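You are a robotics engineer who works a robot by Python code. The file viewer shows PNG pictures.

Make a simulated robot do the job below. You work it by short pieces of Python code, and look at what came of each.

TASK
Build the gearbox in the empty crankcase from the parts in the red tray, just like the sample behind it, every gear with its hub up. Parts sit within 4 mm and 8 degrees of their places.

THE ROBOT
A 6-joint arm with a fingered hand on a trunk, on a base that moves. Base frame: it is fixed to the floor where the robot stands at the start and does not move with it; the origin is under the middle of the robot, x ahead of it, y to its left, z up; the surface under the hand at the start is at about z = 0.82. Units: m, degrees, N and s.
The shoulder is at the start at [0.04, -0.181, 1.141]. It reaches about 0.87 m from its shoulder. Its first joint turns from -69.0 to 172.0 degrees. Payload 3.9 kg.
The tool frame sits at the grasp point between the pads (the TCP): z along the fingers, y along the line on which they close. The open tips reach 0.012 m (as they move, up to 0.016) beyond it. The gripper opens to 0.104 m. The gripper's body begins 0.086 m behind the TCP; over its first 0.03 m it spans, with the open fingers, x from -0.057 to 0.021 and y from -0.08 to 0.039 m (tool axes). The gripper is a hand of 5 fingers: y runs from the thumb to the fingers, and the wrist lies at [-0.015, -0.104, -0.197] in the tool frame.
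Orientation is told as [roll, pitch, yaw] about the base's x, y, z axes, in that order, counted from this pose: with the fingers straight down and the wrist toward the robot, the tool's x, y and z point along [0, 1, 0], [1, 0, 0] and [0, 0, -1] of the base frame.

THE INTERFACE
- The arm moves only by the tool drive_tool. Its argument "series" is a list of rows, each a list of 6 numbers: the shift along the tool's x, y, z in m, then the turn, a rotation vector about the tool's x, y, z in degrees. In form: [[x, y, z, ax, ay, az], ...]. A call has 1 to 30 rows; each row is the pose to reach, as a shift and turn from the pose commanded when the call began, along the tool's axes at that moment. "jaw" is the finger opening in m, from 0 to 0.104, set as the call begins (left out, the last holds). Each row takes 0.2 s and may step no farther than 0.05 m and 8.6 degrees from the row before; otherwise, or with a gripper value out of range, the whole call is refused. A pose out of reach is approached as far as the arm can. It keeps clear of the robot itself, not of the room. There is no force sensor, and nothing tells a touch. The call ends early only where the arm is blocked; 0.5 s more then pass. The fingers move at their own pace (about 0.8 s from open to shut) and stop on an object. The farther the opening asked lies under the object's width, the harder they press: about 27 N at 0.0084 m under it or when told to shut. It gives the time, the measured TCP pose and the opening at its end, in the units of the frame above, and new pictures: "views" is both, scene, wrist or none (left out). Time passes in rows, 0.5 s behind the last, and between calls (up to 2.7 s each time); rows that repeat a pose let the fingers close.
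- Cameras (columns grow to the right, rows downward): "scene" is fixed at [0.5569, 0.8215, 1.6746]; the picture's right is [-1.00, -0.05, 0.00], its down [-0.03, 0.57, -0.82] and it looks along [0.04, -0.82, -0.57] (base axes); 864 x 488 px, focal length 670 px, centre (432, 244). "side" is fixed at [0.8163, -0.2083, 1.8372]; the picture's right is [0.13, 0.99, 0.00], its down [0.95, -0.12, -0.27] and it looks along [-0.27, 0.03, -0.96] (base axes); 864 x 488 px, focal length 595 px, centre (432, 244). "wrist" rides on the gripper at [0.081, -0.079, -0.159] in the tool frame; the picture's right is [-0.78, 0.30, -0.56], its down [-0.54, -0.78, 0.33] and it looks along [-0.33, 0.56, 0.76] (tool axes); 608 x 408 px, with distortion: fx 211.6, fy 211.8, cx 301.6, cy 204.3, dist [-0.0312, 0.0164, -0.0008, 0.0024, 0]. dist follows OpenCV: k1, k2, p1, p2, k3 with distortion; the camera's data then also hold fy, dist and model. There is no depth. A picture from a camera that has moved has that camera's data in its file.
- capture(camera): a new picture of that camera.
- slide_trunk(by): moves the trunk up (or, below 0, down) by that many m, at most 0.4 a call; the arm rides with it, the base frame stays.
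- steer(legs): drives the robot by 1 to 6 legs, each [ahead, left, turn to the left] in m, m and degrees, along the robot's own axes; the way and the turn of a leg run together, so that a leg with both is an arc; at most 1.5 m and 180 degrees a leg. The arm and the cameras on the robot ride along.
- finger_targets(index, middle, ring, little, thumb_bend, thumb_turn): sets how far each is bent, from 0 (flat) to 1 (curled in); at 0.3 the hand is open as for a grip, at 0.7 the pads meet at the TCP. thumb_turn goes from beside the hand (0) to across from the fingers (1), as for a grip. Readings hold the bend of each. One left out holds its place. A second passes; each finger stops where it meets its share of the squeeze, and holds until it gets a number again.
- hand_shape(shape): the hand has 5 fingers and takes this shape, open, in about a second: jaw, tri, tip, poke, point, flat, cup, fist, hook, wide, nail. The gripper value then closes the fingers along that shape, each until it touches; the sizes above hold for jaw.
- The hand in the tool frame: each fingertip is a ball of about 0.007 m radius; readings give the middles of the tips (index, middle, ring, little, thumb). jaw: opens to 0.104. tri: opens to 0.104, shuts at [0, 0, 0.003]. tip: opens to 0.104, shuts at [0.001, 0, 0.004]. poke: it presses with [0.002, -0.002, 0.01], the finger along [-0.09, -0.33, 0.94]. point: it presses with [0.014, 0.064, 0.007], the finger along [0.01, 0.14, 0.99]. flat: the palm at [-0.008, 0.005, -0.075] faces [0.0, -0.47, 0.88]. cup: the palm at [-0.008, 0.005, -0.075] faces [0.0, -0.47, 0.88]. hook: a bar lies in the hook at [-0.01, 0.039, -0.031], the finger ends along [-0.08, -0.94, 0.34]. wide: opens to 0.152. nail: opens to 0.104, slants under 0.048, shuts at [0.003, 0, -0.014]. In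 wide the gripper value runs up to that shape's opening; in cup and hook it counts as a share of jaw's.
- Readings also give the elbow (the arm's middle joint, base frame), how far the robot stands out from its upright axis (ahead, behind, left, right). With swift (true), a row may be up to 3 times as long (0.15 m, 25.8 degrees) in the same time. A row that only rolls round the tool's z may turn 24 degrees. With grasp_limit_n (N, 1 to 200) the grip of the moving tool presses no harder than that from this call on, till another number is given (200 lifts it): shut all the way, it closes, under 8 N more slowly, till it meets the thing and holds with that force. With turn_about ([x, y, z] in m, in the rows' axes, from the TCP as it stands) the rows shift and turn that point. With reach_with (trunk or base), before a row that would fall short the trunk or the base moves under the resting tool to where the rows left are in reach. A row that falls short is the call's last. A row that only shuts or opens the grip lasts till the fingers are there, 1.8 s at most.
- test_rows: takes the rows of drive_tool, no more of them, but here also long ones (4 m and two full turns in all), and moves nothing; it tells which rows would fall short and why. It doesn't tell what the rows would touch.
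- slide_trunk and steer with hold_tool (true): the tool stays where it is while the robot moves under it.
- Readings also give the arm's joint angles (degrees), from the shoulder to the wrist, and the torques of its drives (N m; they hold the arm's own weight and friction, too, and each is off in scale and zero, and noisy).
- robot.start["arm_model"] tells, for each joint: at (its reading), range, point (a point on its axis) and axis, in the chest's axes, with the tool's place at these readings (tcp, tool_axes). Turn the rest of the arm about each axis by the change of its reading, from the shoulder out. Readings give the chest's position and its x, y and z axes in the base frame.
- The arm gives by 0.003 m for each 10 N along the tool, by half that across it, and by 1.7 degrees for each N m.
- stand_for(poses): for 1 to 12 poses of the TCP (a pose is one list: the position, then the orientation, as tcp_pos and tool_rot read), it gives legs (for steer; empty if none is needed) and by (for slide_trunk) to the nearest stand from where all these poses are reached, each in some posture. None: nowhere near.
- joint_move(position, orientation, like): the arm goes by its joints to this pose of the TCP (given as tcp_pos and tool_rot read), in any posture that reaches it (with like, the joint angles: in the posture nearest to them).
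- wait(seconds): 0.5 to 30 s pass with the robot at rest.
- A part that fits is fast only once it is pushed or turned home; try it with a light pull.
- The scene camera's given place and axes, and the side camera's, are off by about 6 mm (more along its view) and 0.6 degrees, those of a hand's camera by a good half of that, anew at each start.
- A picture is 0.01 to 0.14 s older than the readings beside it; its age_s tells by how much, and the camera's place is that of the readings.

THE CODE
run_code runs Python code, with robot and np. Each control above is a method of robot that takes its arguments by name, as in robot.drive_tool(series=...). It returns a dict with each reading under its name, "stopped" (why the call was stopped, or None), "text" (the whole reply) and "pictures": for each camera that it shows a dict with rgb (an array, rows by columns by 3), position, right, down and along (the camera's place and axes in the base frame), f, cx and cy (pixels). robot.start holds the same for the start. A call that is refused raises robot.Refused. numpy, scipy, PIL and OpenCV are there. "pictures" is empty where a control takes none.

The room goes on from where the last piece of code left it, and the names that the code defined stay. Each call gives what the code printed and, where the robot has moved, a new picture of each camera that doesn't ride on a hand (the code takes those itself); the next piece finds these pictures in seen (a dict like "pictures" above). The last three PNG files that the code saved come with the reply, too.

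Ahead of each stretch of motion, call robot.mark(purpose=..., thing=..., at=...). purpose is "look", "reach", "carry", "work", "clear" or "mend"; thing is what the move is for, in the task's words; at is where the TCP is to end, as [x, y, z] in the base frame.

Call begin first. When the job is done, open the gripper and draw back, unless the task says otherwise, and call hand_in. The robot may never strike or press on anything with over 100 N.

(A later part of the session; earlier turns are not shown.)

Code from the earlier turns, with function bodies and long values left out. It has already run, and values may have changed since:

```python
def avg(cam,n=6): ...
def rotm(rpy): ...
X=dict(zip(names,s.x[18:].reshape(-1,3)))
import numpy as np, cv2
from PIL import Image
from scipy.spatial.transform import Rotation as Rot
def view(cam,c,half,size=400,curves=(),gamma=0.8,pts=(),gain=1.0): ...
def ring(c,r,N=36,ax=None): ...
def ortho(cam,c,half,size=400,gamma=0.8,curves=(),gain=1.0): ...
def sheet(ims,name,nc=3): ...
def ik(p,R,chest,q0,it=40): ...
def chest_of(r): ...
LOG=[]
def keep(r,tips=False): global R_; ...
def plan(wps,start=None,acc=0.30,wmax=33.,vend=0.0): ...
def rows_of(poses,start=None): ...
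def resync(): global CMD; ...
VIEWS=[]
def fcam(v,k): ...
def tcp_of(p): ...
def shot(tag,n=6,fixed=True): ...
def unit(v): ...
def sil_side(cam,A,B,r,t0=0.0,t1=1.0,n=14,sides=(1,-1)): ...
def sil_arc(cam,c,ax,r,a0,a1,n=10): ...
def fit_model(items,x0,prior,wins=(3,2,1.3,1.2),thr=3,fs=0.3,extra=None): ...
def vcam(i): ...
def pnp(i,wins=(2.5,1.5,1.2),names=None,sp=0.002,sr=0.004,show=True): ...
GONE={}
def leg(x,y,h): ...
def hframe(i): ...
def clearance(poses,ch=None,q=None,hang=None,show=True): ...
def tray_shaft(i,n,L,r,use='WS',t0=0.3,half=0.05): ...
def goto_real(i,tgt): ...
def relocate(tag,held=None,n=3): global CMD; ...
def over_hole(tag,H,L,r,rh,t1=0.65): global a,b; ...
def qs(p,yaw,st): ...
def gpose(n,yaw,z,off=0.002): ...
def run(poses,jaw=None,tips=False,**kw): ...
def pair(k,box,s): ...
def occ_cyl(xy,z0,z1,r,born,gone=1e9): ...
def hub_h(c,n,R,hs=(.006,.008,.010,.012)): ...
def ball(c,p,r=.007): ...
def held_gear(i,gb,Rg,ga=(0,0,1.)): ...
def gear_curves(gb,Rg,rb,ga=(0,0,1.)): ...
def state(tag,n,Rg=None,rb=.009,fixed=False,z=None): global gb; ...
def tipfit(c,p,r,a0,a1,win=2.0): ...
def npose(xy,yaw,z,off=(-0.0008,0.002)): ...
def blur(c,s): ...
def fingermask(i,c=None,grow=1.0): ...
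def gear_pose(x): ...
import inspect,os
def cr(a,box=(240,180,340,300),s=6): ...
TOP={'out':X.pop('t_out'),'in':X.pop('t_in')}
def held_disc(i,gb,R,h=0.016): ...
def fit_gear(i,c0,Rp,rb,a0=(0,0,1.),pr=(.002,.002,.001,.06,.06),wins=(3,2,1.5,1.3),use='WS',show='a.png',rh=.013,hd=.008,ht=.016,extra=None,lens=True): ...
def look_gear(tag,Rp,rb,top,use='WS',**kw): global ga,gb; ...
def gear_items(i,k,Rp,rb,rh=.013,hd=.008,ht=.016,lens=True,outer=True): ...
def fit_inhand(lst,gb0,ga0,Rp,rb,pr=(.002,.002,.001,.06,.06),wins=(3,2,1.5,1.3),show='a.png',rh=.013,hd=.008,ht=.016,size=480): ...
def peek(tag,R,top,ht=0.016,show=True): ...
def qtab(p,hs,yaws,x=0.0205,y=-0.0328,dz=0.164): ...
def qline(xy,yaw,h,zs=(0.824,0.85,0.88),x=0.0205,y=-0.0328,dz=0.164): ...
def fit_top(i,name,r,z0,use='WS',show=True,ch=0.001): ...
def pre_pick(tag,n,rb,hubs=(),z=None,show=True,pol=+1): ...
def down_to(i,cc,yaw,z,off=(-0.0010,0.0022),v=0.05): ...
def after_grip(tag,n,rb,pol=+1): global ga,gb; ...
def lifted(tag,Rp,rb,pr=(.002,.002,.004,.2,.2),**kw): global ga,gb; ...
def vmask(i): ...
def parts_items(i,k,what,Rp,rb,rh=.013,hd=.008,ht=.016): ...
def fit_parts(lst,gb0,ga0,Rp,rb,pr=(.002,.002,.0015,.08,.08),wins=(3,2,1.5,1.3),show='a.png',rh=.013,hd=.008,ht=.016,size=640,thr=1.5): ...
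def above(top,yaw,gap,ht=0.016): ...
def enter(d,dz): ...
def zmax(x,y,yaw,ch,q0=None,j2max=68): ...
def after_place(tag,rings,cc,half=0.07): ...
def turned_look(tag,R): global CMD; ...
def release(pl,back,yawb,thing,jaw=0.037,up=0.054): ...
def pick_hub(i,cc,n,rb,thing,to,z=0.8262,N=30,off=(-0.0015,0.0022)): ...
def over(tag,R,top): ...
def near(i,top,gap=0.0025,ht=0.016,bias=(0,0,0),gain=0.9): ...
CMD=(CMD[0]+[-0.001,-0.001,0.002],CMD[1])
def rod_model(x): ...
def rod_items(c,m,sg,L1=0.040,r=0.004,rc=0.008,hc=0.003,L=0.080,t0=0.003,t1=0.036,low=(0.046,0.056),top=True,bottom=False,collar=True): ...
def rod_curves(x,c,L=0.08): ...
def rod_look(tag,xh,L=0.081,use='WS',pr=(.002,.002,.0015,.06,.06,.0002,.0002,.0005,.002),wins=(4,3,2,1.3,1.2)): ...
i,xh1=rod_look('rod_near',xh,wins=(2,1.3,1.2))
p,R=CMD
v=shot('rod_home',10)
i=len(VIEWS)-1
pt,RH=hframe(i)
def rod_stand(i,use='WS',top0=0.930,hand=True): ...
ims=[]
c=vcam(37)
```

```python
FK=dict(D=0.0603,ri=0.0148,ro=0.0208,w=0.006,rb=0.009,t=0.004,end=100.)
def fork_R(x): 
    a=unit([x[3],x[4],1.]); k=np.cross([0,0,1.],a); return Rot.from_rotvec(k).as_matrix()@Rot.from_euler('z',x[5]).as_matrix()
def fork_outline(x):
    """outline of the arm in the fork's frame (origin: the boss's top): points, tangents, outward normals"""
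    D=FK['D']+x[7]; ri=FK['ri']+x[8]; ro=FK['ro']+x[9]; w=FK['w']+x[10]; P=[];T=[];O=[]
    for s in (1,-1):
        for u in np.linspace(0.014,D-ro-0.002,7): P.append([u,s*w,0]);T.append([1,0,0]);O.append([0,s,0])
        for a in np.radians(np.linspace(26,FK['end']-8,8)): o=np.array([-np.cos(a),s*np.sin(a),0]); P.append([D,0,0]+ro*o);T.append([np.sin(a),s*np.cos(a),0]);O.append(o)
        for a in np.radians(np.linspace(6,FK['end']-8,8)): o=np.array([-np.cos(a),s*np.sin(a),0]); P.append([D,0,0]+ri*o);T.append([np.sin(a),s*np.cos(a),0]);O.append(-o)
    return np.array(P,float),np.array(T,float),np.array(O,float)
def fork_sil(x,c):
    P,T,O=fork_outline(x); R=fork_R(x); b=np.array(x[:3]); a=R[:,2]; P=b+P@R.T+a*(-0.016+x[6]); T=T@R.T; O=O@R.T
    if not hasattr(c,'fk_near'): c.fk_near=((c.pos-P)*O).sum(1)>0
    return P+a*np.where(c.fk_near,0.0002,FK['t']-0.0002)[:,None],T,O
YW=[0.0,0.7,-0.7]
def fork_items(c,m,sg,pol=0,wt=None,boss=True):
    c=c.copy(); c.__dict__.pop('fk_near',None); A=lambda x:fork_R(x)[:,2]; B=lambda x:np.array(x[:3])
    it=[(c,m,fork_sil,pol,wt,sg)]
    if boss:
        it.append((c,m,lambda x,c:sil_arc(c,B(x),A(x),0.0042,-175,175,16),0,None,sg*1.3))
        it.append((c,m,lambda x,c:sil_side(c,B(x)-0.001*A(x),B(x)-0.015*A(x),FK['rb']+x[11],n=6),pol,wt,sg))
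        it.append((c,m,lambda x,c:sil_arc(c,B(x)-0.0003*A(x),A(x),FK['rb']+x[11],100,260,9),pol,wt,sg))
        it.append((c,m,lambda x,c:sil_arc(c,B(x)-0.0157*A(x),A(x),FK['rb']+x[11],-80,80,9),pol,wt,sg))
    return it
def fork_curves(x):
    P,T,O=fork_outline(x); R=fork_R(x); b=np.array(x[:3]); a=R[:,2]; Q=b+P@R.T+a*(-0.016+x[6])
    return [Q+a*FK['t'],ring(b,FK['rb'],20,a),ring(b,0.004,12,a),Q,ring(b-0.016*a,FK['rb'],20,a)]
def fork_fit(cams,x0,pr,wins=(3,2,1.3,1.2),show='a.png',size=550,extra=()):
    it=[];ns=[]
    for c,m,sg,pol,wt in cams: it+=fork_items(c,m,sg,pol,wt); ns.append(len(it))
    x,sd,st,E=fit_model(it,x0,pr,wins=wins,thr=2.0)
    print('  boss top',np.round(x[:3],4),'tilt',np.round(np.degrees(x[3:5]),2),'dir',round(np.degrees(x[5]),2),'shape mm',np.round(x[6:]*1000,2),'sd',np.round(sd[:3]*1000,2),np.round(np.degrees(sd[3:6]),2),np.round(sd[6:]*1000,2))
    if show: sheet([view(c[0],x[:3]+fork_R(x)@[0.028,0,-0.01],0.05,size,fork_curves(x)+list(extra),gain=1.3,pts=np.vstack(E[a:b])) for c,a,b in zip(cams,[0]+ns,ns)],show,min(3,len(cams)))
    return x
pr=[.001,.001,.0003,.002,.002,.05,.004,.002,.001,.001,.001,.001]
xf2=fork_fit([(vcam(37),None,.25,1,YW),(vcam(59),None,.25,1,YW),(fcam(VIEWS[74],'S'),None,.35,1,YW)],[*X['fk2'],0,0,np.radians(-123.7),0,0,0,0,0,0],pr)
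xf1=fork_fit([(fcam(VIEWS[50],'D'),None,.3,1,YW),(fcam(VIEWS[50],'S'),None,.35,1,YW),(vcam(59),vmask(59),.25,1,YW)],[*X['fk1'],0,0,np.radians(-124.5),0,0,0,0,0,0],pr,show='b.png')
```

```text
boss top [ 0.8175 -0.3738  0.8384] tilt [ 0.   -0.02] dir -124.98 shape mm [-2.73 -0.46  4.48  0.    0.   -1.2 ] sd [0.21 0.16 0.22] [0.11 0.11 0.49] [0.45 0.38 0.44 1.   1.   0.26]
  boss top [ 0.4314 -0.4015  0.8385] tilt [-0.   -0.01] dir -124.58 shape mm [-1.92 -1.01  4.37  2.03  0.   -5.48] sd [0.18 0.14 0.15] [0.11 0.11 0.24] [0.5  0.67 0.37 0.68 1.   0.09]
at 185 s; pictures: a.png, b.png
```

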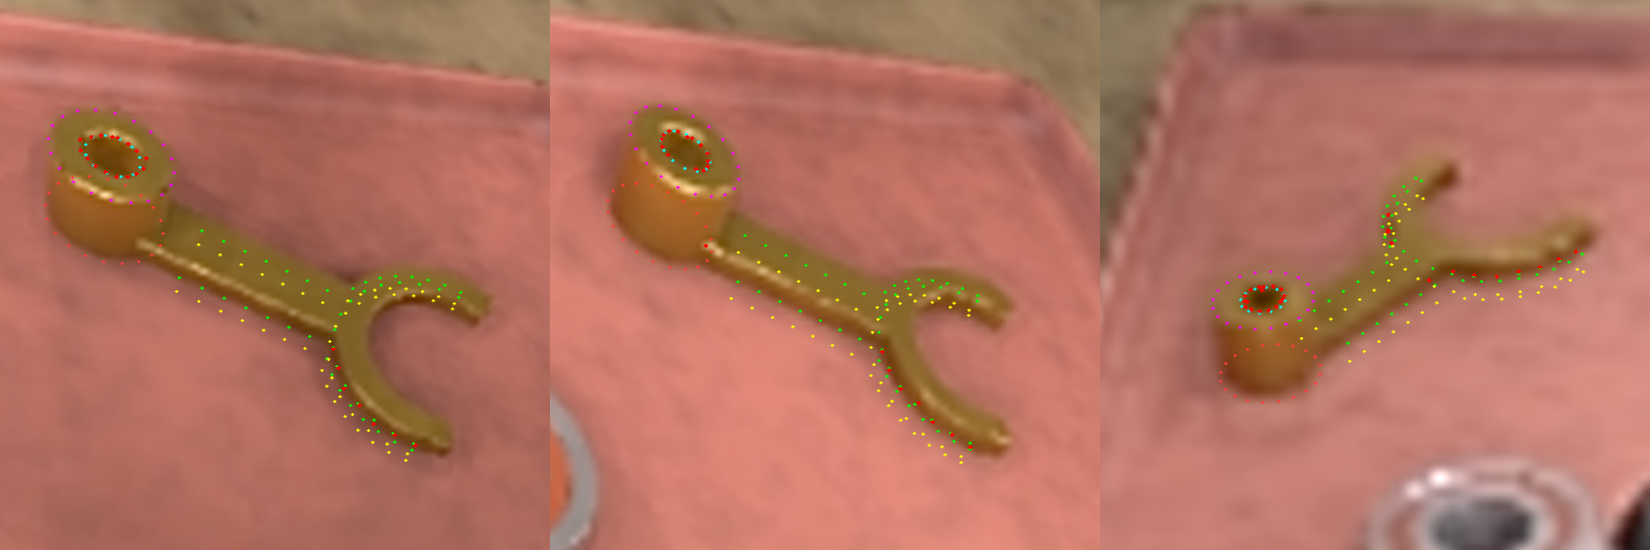

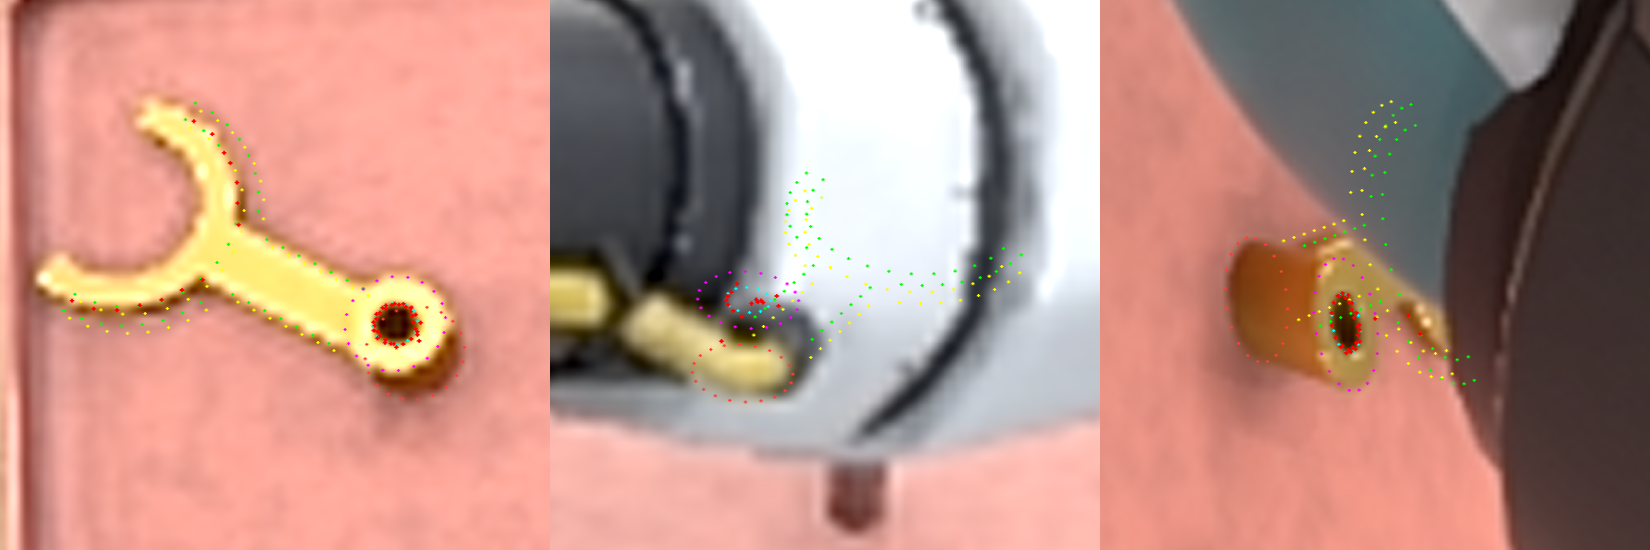

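```python
xf2=fork_fit([(vcam(37),None,.25,-1,YW),(vcam(59),None,.25,-1,YW),(fcam(VIEWS[74],'S'),None,.35,-1,YW)],[*X['fk2'],0,0,np.radians(-123.7),0,0,0,0,0,0],pr)
xf1=fork_fit([(fcam(VIEWS[50],'D'),None,.3,-1,YW),(fcam(VIEWS[67],'S'),None,.35,-1,YW),(vcam(59),vmask(59),.25,-1,YW)],[*X['fk1'],0,0,np.radians(-124.5),0.002,0,0,0,0,0],pr,show='b.png')
```

```text
boss top [ 0.8175 -0.374   0.8388] tilt [-0.03  0.02] dir -124.82 shape mm [ 1.05  0.07 -0.25 -0.6  -0.31 -0.34] sd [0.11 0.07 0.13] [0.11 0.11 0.15] [0.14 0.15 0.12 0.1  0.08 0.04]
  boss top [ 0.431  -0.4018  0.8387] tilt [0.06 0.03] dir -123.63 shape mm [ 1.6  -0.47 -0.36 -0.88 -0.33 -0.52] sd [0.16 0.14 0.14] [0.11 0.11 0.15] [0.22 0.34 0.21 0.19 0.08 0.07]
at 185 s; pictures: a.png, b.png
```

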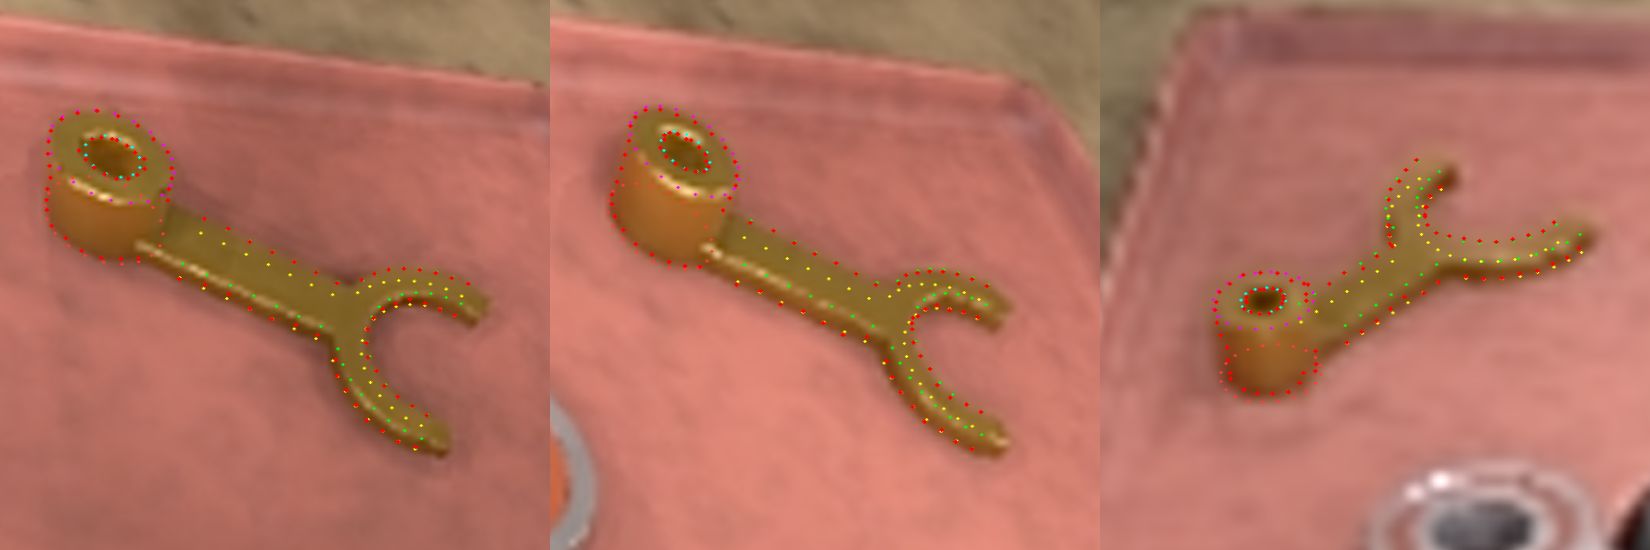

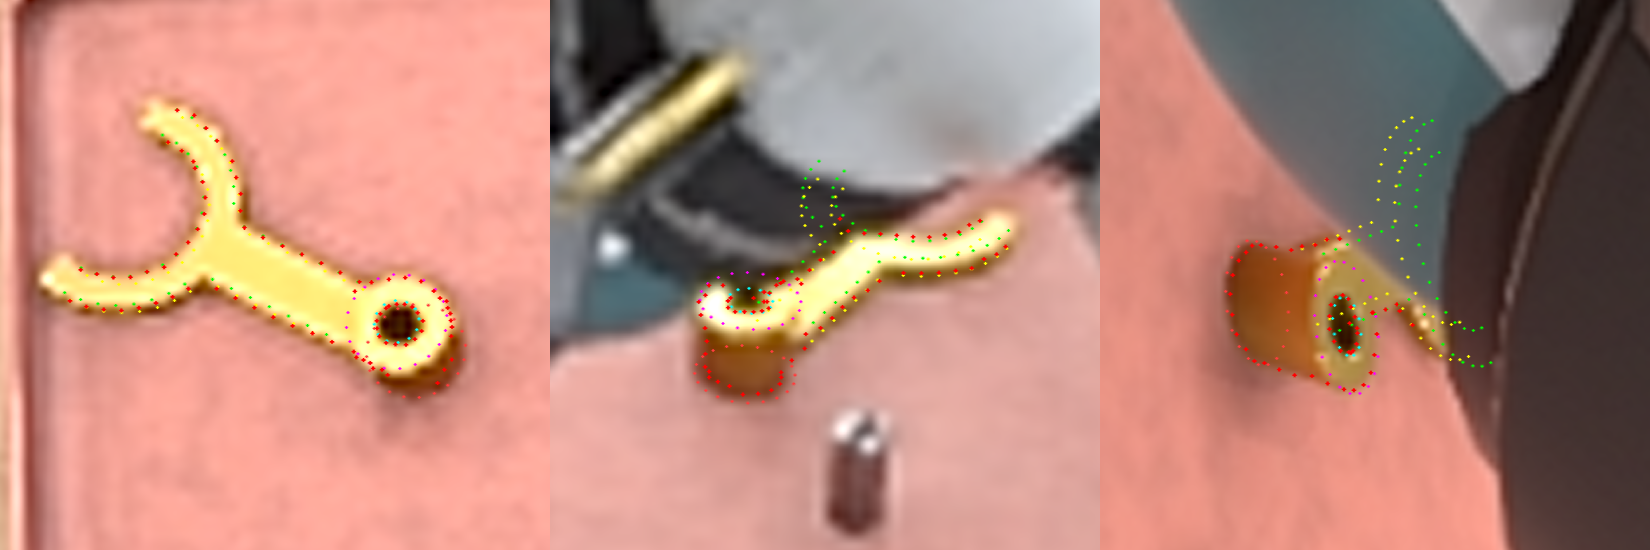

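```python
FK.update(ri=0.0145,ro=0.0202,w=0.0057,rb=0.0087)
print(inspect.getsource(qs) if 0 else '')
for l,pth in zip(LOG,range(len(LOG))):
    if 44<l['t']<50: print(l['t'],l['shape'],l['grip_width'],l['fingertips'][0],l['fingertips'][1],l['fingertips'][4])
def qi(p,yaw,st):
    q=qs(np.array(p),yaw,st); return None if q is None else np.round(q).astype(int).tolist()
for dz in (0.164,0.13):
  for y in (-0.033,-0.08,-0.12):
    for h in (39,46,53):
        st=(0.022,y,h,dz)
        print(dz,y,h,'fk2',qi([0.8174,-0.374,0.838],-55,st),qi([0.8174,-0.374,0.838],-40,st),'rod',qi([0.737,0.002,0.903],43,st),qi([0.737,0.002,0.903],58,st))
```

```text
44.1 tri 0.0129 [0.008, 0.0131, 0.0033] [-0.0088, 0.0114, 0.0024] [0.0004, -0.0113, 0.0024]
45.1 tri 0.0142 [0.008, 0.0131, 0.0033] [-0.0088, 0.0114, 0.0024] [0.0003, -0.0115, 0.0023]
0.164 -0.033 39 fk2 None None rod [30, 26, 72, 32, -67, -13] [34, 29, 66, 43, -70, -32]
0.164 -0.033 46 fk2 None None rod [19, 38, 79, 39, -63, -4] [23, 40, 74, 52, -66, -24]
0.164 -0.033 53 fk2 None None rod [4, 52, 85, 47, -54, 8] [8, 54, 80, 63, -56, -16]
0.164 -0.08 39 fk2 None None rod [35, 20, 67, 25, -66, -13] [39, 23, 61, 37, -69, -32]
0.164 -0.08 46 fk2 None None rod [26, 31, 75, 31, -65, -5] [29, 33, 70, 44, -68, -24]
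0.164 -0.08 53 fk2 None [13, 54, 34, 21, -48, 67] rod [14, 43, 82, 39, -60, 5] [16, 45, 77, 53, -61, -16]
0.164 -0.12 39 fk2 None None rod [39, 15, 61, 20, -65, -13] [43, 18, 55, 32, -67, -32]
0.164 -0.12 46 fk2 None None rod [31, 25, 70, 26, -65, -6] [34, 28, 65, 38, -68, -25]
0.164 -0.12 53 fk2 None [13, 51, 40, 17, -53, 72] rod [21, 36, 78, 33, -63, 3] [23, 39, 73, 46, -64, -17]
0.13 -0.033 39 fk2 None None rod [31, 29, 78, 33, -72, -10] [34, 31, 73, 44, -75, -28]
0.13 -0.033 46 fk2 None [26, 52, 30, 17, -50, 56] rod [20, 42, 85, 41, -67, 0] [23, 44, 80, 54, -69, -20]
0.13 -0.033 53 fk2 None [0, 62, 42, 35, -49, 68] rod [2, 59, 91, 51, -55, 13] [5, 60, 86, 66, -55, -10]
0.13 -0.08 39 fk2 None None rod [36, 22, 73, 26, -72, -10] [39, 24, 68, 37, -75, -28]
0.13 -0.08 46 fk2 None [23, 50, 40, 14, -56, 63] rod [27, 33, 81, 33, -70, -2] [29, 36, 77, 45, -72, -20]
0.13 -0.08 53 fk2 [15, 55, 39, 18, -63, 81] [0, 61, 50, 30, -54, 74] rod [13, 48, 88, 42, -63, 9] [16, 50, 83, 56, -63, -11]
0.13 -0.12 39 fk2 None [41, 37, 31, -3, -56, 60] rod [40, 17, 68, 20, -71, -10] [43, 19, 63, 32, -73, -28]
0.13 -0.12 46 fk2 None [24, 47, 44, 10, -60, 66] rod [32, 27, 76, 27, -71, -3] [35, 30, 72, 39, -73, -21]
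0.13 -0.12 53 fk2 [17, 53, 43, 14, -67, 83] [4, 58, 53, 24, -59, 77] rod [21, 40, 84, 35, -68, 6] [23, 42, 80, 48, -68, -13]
at 185 s; pictures: none, as the robot has not moved
```

```python
def chest_at(x,y,h):
    bx,by,bh=R_['robot x, y, heading']; c0=chest_of(R_); Rz=Rot.from_euler('z',h-bh,degrees=True).as_matrix()
    return (np.array([x,y,0])+Rz@(c0[0]-[bx,by,0]),Rz@c0[1])
for st in ((0.022,-0.125,53),(0.022,-0.15,52),(0.022,-0.16,55)):
  for yaw in (-40,-46):
    ch=chest_at(*st); T=np.array([0.765,-0.20,0.935]); print(st,yaw)
    q=ik(T,rotm([0,0,-25]),ch,np.array([10,45,70,10,-70,70.]))[0]
    g=gpose('fk2',yaw,0.838)
    P=plan([([0.80,-0.31,0.875],yaw,0.15,0.04),(g+[0,0,0.03],yaw,0.1,0.01),(g,yaw,0.04)],start=(T,rotm([0,0,-25])))
    q=clearance(P,ch=ch,q=q)
    P=plan([(g+[0,0,0.035],yaw,0.1,0.015),([0.775,-0.27,0.90],yaw+15,0.15,0.04),([0.73,-0.10,0.975],yaw+65,0.15,0.04),([0.737,0.002,0.975],yaw+97.6,0.1,0.01),([0.737,0.002,0.905],yaw+97.6,0.04)],start=(g,rotm([0,0,yaw])))
    q=clearance(P,ch=ch,q=q)
print(qi([0.765,-0.20,0.935],-25,(0.024,-0.034,38.9,0.164)))
for n,p in (('dw2',[0.828,-0.277,0.838]),('d4',[0.7717,-0.244,0.826]),('bL',[0.770,-0.313,0.82])):
    print(n,[(yw,qi(p,yw,(0.022,-0.034,38.5,0.164))) for yw in (-30,-15,0,10)],[(yw,qi(p,yw,(0.022,-0.15,52,0.164))) for yw in (-30,-15,0)])
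```

```text
(0.022, -0.125, 53) -40
rows 13 err 0.0 qmin [  2.  51.  41.  16. -80.  72.] qmax [ 13.  56.  84.  21. -54.  81.] qend [ 13.  51.  41.  16. -54.  72.] near {'shelf': (0.022, 8, 10), 'bracket': (0.02, 8, 10), 'table': (0.028, 12, 3)}
rows 27 err 0.0 qmin [-13.  38.  44.  18. -72. -17.] qmax [ 25.  66.  98.  47. -56.  82.] qend [ 24.  38.  73.  45. -65. -17.] near {'shelf': (0.017, 2, 10), 'bracket': (0.019, 1, 10), 'table': (0.036, 0, 3)}
(0.022, -0.125, 53) -46
rows 13 err 0.0 qmin [  3.  50.  36.  12. -80.  76.] qmax [ 18.  54.  84.  17. -56.  84.] qend [ 18.  50.  36.  12. -56.  76.] near {'shelf': (0.026, 8, 10), 'bracket': (0.027, 8, 10), 'table': (0.028, 12, 3)}
rows 27 err 0.0 qmin [ -8.  37.  39.  14. -71.  -8.] qmax [ 24.  62.  98.  42. -58.  84.] qend [ 23.  37.  75.  40. -64.  -8.] near {'shelf': (0.023, 2, 10), 'bracket': (0.026, 1, 10), 'table': (0.036, 0, 3)}
(0.022, -0.15, 52) -40
rows 13 err 0.0 qmin [ 10.  46.  41.  10. -83.  72.] qmax [ 17.  52.  81.  15. -56.  78.] qend [ 17.  48.  41.  11. -56.  72.] near {'shelf': (0.022, 8, 10), 'bracket': (0.02, 8, 10), 'table': (0.028, 12, 3)}
rows 27 err 0.0 qmin [ -1.  33.  44.  13. -74. -19.] qmax [ 31.  55.  95.  41. -58.  77.] qend [ 30.  33.  69.  40. -66. -19.] near {'shelf': (0.017, 2, 10), 'bracket': (0.019, 1, 10), 'table': (0.036, 0, 3)}
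(0.022, -0.15, 52) -46
rows 13 err 0.0 qmin [ 12.  46.  36.   7. -83.  72.] qmax [ 22.  50.  81.  12. -58.  81.] qend [ 22.  47.  36.   7. -58.  76.] near {'shelf': (0.026, 8, 10), 'bracket': (0.027, 8, 10), 'table': (0.028, 12, 3)}
rows 27 err 0.0 qmin [  3.  32.  39.   9. -75. -11.] qmax [ 30.  52.  95.  36. -60.  80.] qend [ 28.  32.  71.  35. -65. -11.] near {'shelf': (0.023, 2, 10), 'bracket': (0.026, 1, 10), 'table': (0.036, 0, 3)}
(0.022, -0.16, 55) -40
rows 13 err 0.0 qmin [  4.  51.  46.  14. -83.  77.] qmax [ 10.  56.  83.  21. -58.  83.] qend [ 10.  51.  46.  16. -58.  77.] near {'shelf': (0.022, 8, 10), 'bracket': (0.02, 8, 10), 'table': (0.028, 12, 3)}
rows 27 err 0.0 qmin [ -9.  36.  48.  17. -72. -15.] qmax [ 28.  62.  97.  44. -59.  83.] qend [ 26.  36.  71.  42. -64. -15.] near {'shelf': (0.017, 2, 10), 'bracket': (0.019, 1, 10), 'table': (0.036, 0, 3)}
(0.022, -0.16, 55) -46
rows 13 err 0.0 qmin [  6.  50.  41.  12. -83.  78.] qmax [ 15.  54.  83.  17. -60.  86.] qend [ 15.  50.  41.  12. -60.  80.] near {'shelf': (0.026, 8, 10), 'bracket': (0.027, 8, 10), 'table': (0.028, 12, 3)}
rows 27 err 0.0 qmin [ -5.  35.  44.  14. -74.  -7.] qmax [ 27.  58.  96.  39. -62.  86.] qend [ 25.  35.  73.  37. -64.  -7.] near {'shelf': (0.023, 2, 10), 'bracket': (0.026, 1, 10), 'table': (0.036, 0, 3)}
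Traceback (most recent call last):
  File "code153", line 14, in <module>
    print(qi([0.765,-0.20,0.935],-25,(0.024,-0.034,38.9,0.164)))
          ~~^^^^^^^^^^^^^^^^^^^^^^^^^^^^^^^^^^^^^^^^^^^^^^^^^^^
  File "code152", line 7, in qi
    q=qs(np.array(p),yaw,st); return None if q is None else np.round(q).astype(int).tolist()
  File "code58", line 3, in qs
    ok,Q,P,sv=evalstand(*st,np.array([p],float),np.array([rotm([0,0,yaw])]),limH); return (np.round(Q[0]).astype(int).tolist() if ok[0] else None)
              ~~~~~~~~~^^^^^^^^^^^^^^^^^^^^^^^^^^^^^^^^^^^^^^^^^^^^^^^^^^^^^^^^^^
  File "code15", line 14, in evalstand
    cp,cR=chest_at(x,y,h,dz)
          ~~~~~~~~^^^^^^^^^^
TypeError: chest_at() takes 3 positional arguments but 4 were given
at 185 s; pictures: none, as the robot has not moved
```

```python
chest_from=chest_at
import subprocess
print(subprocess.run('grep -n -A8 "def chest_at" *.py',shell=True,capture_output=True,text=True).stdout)
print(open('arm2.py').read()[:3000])
```

```text
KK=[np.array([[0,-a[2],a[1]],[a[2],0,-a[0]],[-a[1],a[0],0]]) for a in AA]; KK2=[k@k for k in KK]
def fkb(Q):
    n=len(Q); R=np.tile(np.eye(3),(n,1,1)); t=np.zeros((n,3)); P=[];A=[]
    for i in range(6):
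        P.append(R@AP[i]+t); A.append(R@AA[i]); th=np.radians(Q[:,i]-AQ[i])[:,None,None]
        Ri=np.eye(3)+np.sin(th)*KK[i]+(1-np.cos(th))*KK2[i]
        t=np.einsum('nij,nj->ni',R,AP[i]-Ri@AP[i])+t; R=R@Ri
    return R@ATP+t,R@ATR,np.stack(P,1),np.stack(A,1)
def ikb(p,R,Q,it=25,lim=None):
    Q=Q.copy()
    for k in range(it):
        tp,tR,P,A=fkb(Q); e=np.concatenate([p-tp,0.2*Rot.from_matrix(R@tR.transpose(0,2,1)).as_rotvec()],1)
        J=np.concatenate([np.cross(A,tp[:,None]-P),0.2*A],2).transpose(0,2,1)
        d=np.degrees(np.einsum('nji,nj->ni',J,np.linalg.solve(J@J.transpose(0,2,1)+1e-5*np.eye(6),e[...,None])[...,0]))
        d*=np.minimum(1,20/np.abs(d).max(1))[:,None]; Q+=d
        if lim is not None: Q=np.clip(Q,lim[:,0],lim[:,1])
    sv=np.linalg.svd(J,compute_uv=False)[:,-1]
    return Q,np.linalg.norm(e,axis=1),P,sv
at 185 s; pictures: none, as the robot has not moved
```

```python
def chest_rel(r):
    bx,by,bh=r['robot x, y, heading']; c=chest_of(r); Rz=Rot.from_euler('z',-bh,degrees=True).as_matrix(); return Rz@(c[0]-[bx,by,0]),Rot.from_matrix(Rz@c[1]).as_rotvec()
C0,C1=chest_rel(robot.start),chest_rel(R_); print(C0,C1)
def chest_at(x,y,h,dz=0.164):
    t=dz/0.164; Rz=Rot.from_euler('z',h,degrees=True).as_matrix()
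    return np.array([x,y,0])+Rz@(C0[0]*(1-t)+C1[0]*t),Rz@Rot.from_rotvec(C0[1]*(1-t)+C1[1]*t).as_matrix()
print(qi([0.737,0.002,0.903],58,(0.022,-0.12,53,0.164)),qi([0.737,0.002,0.903],58,(0.022,-0.12,53,0.13)))
print(qi([0.765,-0.20,0.935],-25,(0.024,-0.034,38.9,0.164)))
for n,p in (('dw2',[0.828,-0.277,0.838]),('d4',[0.7717,-0.244,0.826]),('bL',[0.770,-0.313,0.82])):
    print(n,[(yw,qi(p,yw,(0.022,-0.034,38.5,0.164))) for yw in (-30,-15,0,10)],[(yw,qi(p,yw,(0.022,-0.16,55,0.164))) for yw in (-30,-15,0)])
```

```text
(array([ 0.0005, -0.0081,  1.1434]), array([0.0027, 0.1144, 0.0036])) (array([-0.0261, -0.0017,  1.3081]), array([ 0.0026,  0.0076, -0.0008]))
[23, 39, 73, 46, -64, -17] [23, 43, 80, 48, -68, -13]
[21, 39, 75, 7, -77, 56]
dw2 [(-30, None), (-15, None), (0, None), (10, None)] [(-30, [22, 44, 43, 7, -57, 68]), (-15, [14, 47, 50, 17, -50, 55]), (0, [10, 51, 52, 30, -43, 37])]
d4 [(-30, [24, 34, 50, 0, -57, 59]), (-15, [20, 37, 55, 11, -51, 43]), (0, [18, 41, 56, 25, -46, 23]), (10, [18, 43, 55, 36, -45, 8])] [(-30, [7, 42, 64, 6, -67, 79]), (-15, [1, 46, 69, 13, -58, 69]), (0, [-4, 50, 71, 22, -48, 56])]
bL [(-30, [21, 40, 46, 8, -51, 56]), (-15, [17, 43, 50, 20, -45, 38]), (0, [16, 46, 50, 36, -41, 15]), (10, [18, 48, 47, 49, -41, -4])] [(-30, [-4, 50, 67, 15, -61, 83]), (-15, [-11, 54, 70, 21, -49, 73]), (0, [-16, 58, 70, 29, -38, 60])]
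at 185 s; pictures: none, as the robot has not moved
```

```python
robot.mark(purpose='clear',thing='selector rod',at=[0.762,-0.19,0.94])
p,R=CMD
P=plan([(p+[0,0,0.048],R,0.08,0.014),([0.745,-0.09,0.962],-18,0.15,0.04),([0.762,-0.19,0.94],-25,0.15)],acc=0.3); clearance(P)
run([(p,R)]*2+P,jaw=0.028,tips=True)
GONE['h_rod']=len(VIEWS); occ_cyl(X['h_rod'],0.865,0.931,0.010,len(VIEWS))
v=shot('after_rod',8); i=len(VIEWS)-1; pnp(i); v['S']=avg('scene',8); v['D']=avg('side',8)
x=rod_stand(i,'WSD'); TOP['rod']=x[:3].copy()
Image.fromarray(np.clip(v['W']['fl'],0,255).astype(np.uint8)).resize((1216,816),Image.LANCZOS).save('b.png')
```

```text
rows 11 err 0.0 qmin [ 21.  14.  72. -16. -84.  44.] qmax [ 32.  38.  80.   6. -73.  56.] qend [ 21.  38.  77.   6. -79.  56.] near {}
t 188.8 tcp [0.7619, -0.1906, 0.9417] [0.1, 0.0, -25.1] w 0.0279 stop None q [20.5, 38.4, 78.7, 5.6, -80.1, 56.4] base [0.0241, -0.0338, 38.9] chest z 1.3081
bend [0.58, 0.93, 0.95, 0.96, 0.59, 1.0] tips [[0.001, 0.0217, 0.0045], [-0.0089, -0.0043, -0.0469], [-0.0254, -0.0079, -0.0557], [-0.0356, -0.0086, -0.0618], [0.0003, -0.0221, 0.0034]]
  off cmd mm [-0.1 -0.6  1.7] deg [ 0.09 -0.04 -0.1 ]
  view 75 after_rod settled [ 0.761  -0.1902  0.9387] [  0.03   0.17 -24.98] off cmd mm [-1.  -0.2 -1.3]
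  pnp 75 mm [-0.43  0.92  1.01] deg [-0.02 -0.04  0.12] sd [0.18 0.12 0.17] {'h_kick': (32, 0.1), 'h_dA': (31, 0.19), 'd4': (11, 0.21), 'gold': (32, 0.16), 'ringA': (32, 0.07), 'ringB': (32, 0.12), 's3b': (26, 0.07)}
  rod top [0.7373 0.002  0.9301] off [0.3 0.2] tilt [-0.77 -0.08] sd [0.18 0.29 0.39]
at 189 s; pictures: scene, side, a.png, b.png
```

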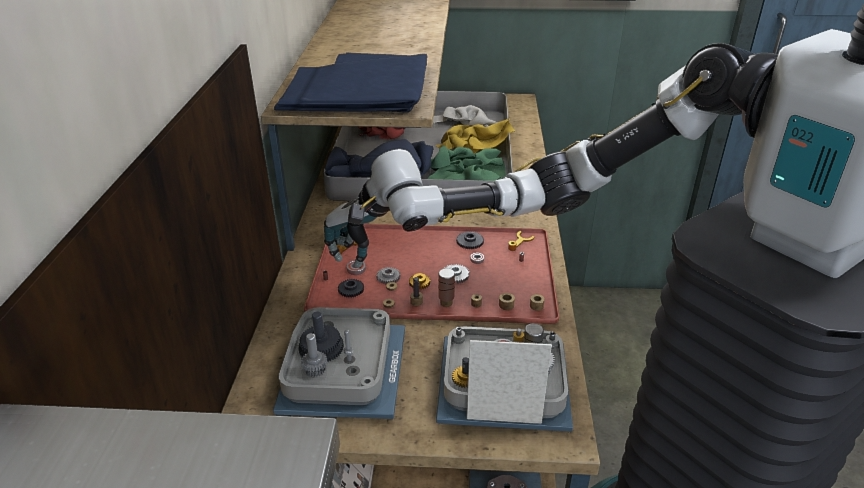

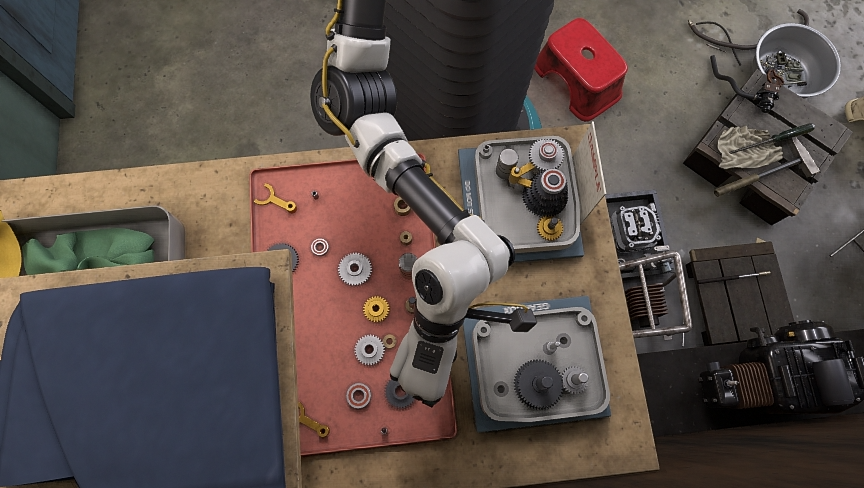

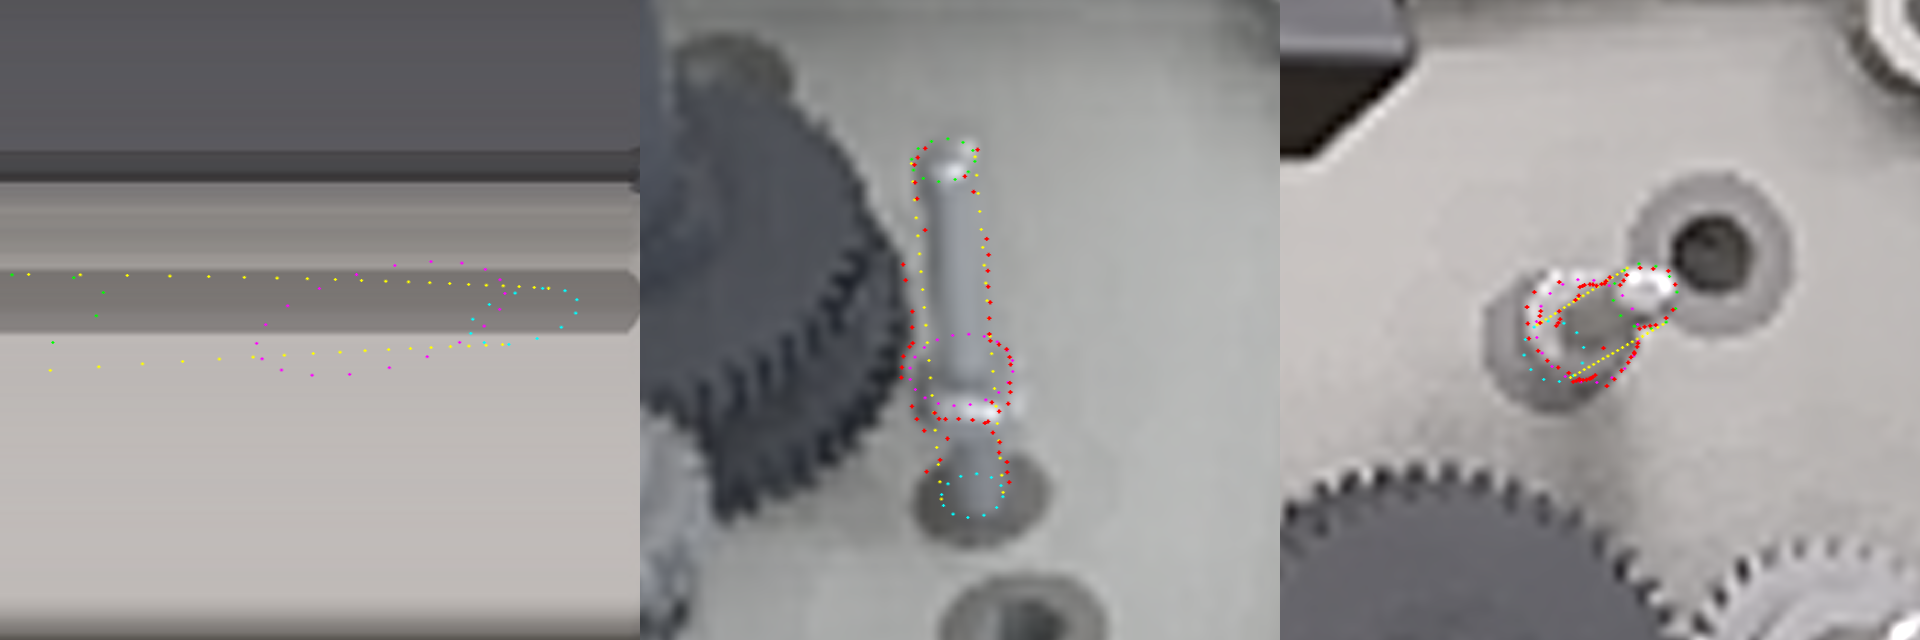

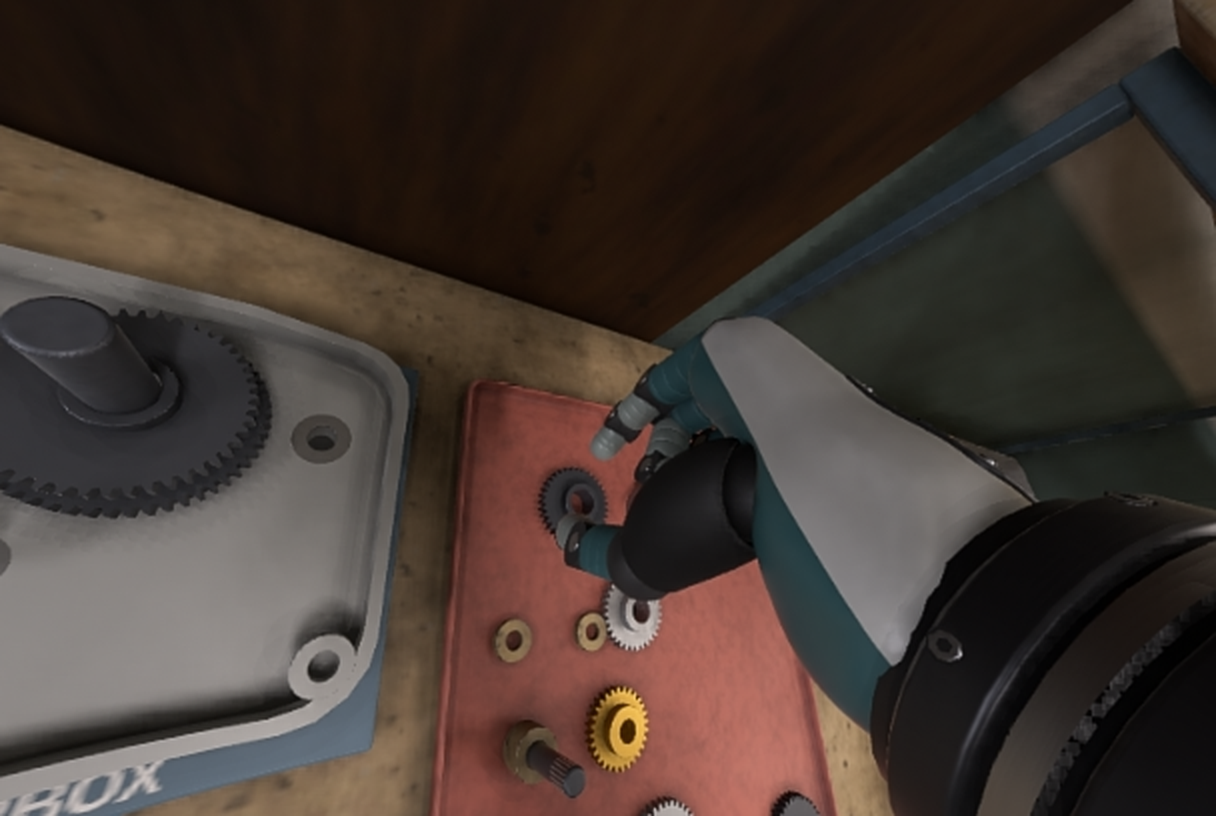

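```python
TOP['rod']=np.array([0.7372,0.0019,0.930])
robot.mark(purpose='reach',thing='shift fork (far one)',at=[0.816,-0.373,0.838])
lg=leg(0.020,-0.16,55); print(lg)
keep(robot.steer(legs=[lg],hold_tool=True)); print(R_['text'])
resync(); i=relocate('stand_fk2',n=6)
```

```text
[-0.0953, -0.0834, 16.1]
t 192.0 tcp [0.7608, -0.1895, 0.9413] [0.4, -0.1, -24.9] w 0.0279 stop None q [7.3, 49.5, 86.6, 13.0, -85.9, 77.1] base [0.0216, -0.1566, 55.0] chest z 1.308
t: 192.0
tcp_pos: [0.7608, -0.1895, 0.9413]
tool_rot: [0.4, -0.1, -24.9]
grip_width: 0.0279
shape: tip
bend: [0.58, 0.93, 0.95, 0.96, 0.59, 1.0]
fingertips: [[0.001, 0.0217, 0.0045], [-0.009, -0.0045, -0.0477], [-0.0254, -0.0079, -0.0557], [-0.0356, -0.0086, -0.0618], [0.0003, -0.0221, 0.0034]]
joint angles: [7.3, 49.5, 0.0, 86.6, 13.0, -85.9, 77.1]
joint torques: [10.57, 14.29, -0.68, 4.29, -1.34, 0.34, -0.01]
elbow: [0.4158, -0.3506, 1.0976]
trunk travel left (down, up): [-0.411, 0.046]
robot x, y, heading: [0.0216, -0.1566, 55.0]
stands out: [0.43, 0.314, 0.284, 0.669]
chest position: [0.01, -0.1831, 1.308]
chest axes: [[0.5746, 0.8184, -0.0069], [-0.8184, 0.5746, 0.004], [0.0072, 0.0034, 1.0]]
  view 76 stand_fk2 settled [ 0.7619 -0.19    0.9397] [  0.24   0.03 -24.88] off cmd mm [ 1.1 -0.5 -1.6]
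  located [ 0.7614 -0.1888  0.9395] [  0.18  -0.07 -24.93]
at 192 s; pictures: scene, side
```

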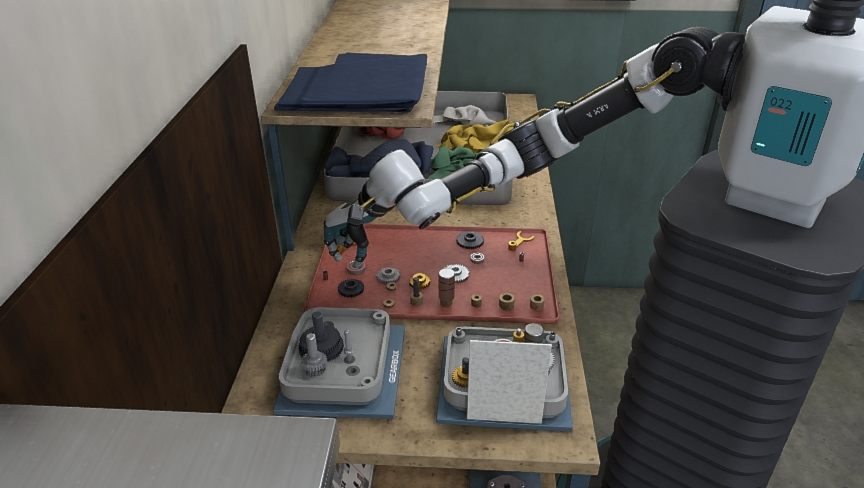

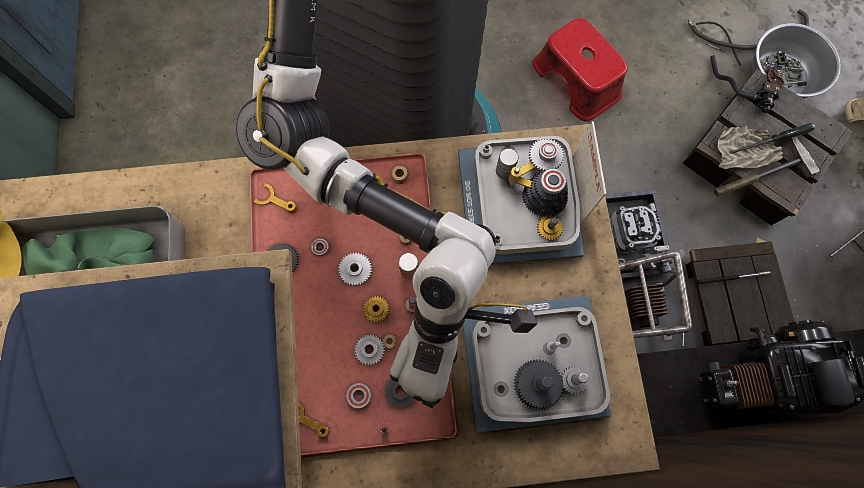

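```python
yaw=-45; g=npose(X['fk2'],yaw,0.860,off=(0.002,-0.0003))
P=plan([([0.80,-0.305,0.878],-42,0.15,0.04),(g+[0,0,0.008],yaw,0.10,0.008),(g,yaw,0.04)],acc=0.25)
clearance(P); t=robot.test_rows(series=rows_of(P[:28]+[(g-[0,0,0.024],P[-1][1])])); print(t['text'][:60]); assert 'every row' in t['text']
keep(robot.hand_shape(shape='tri'),True)
run(P,jaw=0.027,tips=True,grasp_limit_n=12)
v=shot('pre_fk2',8); i=len(VIEWS)-1; pnp(i); pt,RH=hframe(i); print(pt,pt-CMD[0],'boss in hand',RH.T@(xf2[:3]-pt))
c=vcam(i); cs=fcam(v,'S'); tp=v['tips']@c.tcp[1].T+pt
sheet([view(k,pt+[0,0,-0.015],0.06,800,fork_curves(xf2)[:3]+[ball(k,tp[0]),ball(k,tp[1]),ball(k,tp[4])],gain=1.3) for k in (c,cs)],'a.png',2)
Image.fromarray(np.clip(v['W']['fl'],0,255).astype(np.uint8)).resize((1216,816),Image.LANCZOS).save('b.png')
```

```text
rows 11 err 0.0 qmin [  6.  49.  50.  13. -85.  77.] qmax [  9.  54.  85.  18. -65.  84.] qend [  9.  53.  50.  17. -65.  82.] near {'shelf': (0.026, 9, 10), 'bracket': (0.025, 9, 10)}
every row is in reach
fingertips at the last pose, as now be
t 192.9 tcp [0.7612, -0.1898, 0.9412] [0.4, 0.0, -24.9] w 0.0957 stop None q [7.4, 49.5, 86.5, 13.0, -85.8, 77.0] base [0.0215, -0.1565, 55.0] chest z 1.308
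bend [0.31, 0.35, 0.95, 0.96, 0.33, 0.98] tips [[0.0079, 0.0564, 0.005], [-0.0082, 0.0521, 0.004], [-0.0254, -0.0079, -0.0557], [-0.0356, -0.0086, -0.0618], [0.0001, -0.0599, 0.0019]]
t 195.7 tcp [0.8185, -0.3722, 0.8604] [-0.1, 0.1, -44.8] w 0.0264 stop None q [8.3, 53.7, 51.6, 17.5, -65.4, 82.0] base [0.0215, -0.1565, 55.0] chest z 1.308
bend [0.6, 0.6, 0.95, 0.96, 0.6, 1.0] tips [[0.0092, 0.0202, 0.0036], [-0.009, 0.0211, 0.0034], [-0.0248, -0.0061, -0.0547], [-0.0361, -0.0076, -0.0622], [-0.0004, -0.0225, 0.0033]]
  off cmd mm [2.3 0.  0.4] deg [-0.    0.14  0.2 ]
  view 77 pre_fk2 settled [ 0.8193 -0.3723  0.8594] [ -0.08   0.18 -44.9 ] off cmd mm [ 3.1 -0.1 -0.6]
  pnp 77 mm [-0.86 -0.1  -2.54] deg [ 0.01 -0.01  0.04] sd [0.19 0.19 0.32] {'bL': (14, 0.29), 'fk2': (21, 0.16)}
[ 0.8184 -0.3724  0.8569] [ 0.0022 -0.0002 -0.0031] boss in hand [ 0.0005 -0.0018 -0.0181]
at 196 s; pictures: scene, side, a.png, b.png
```

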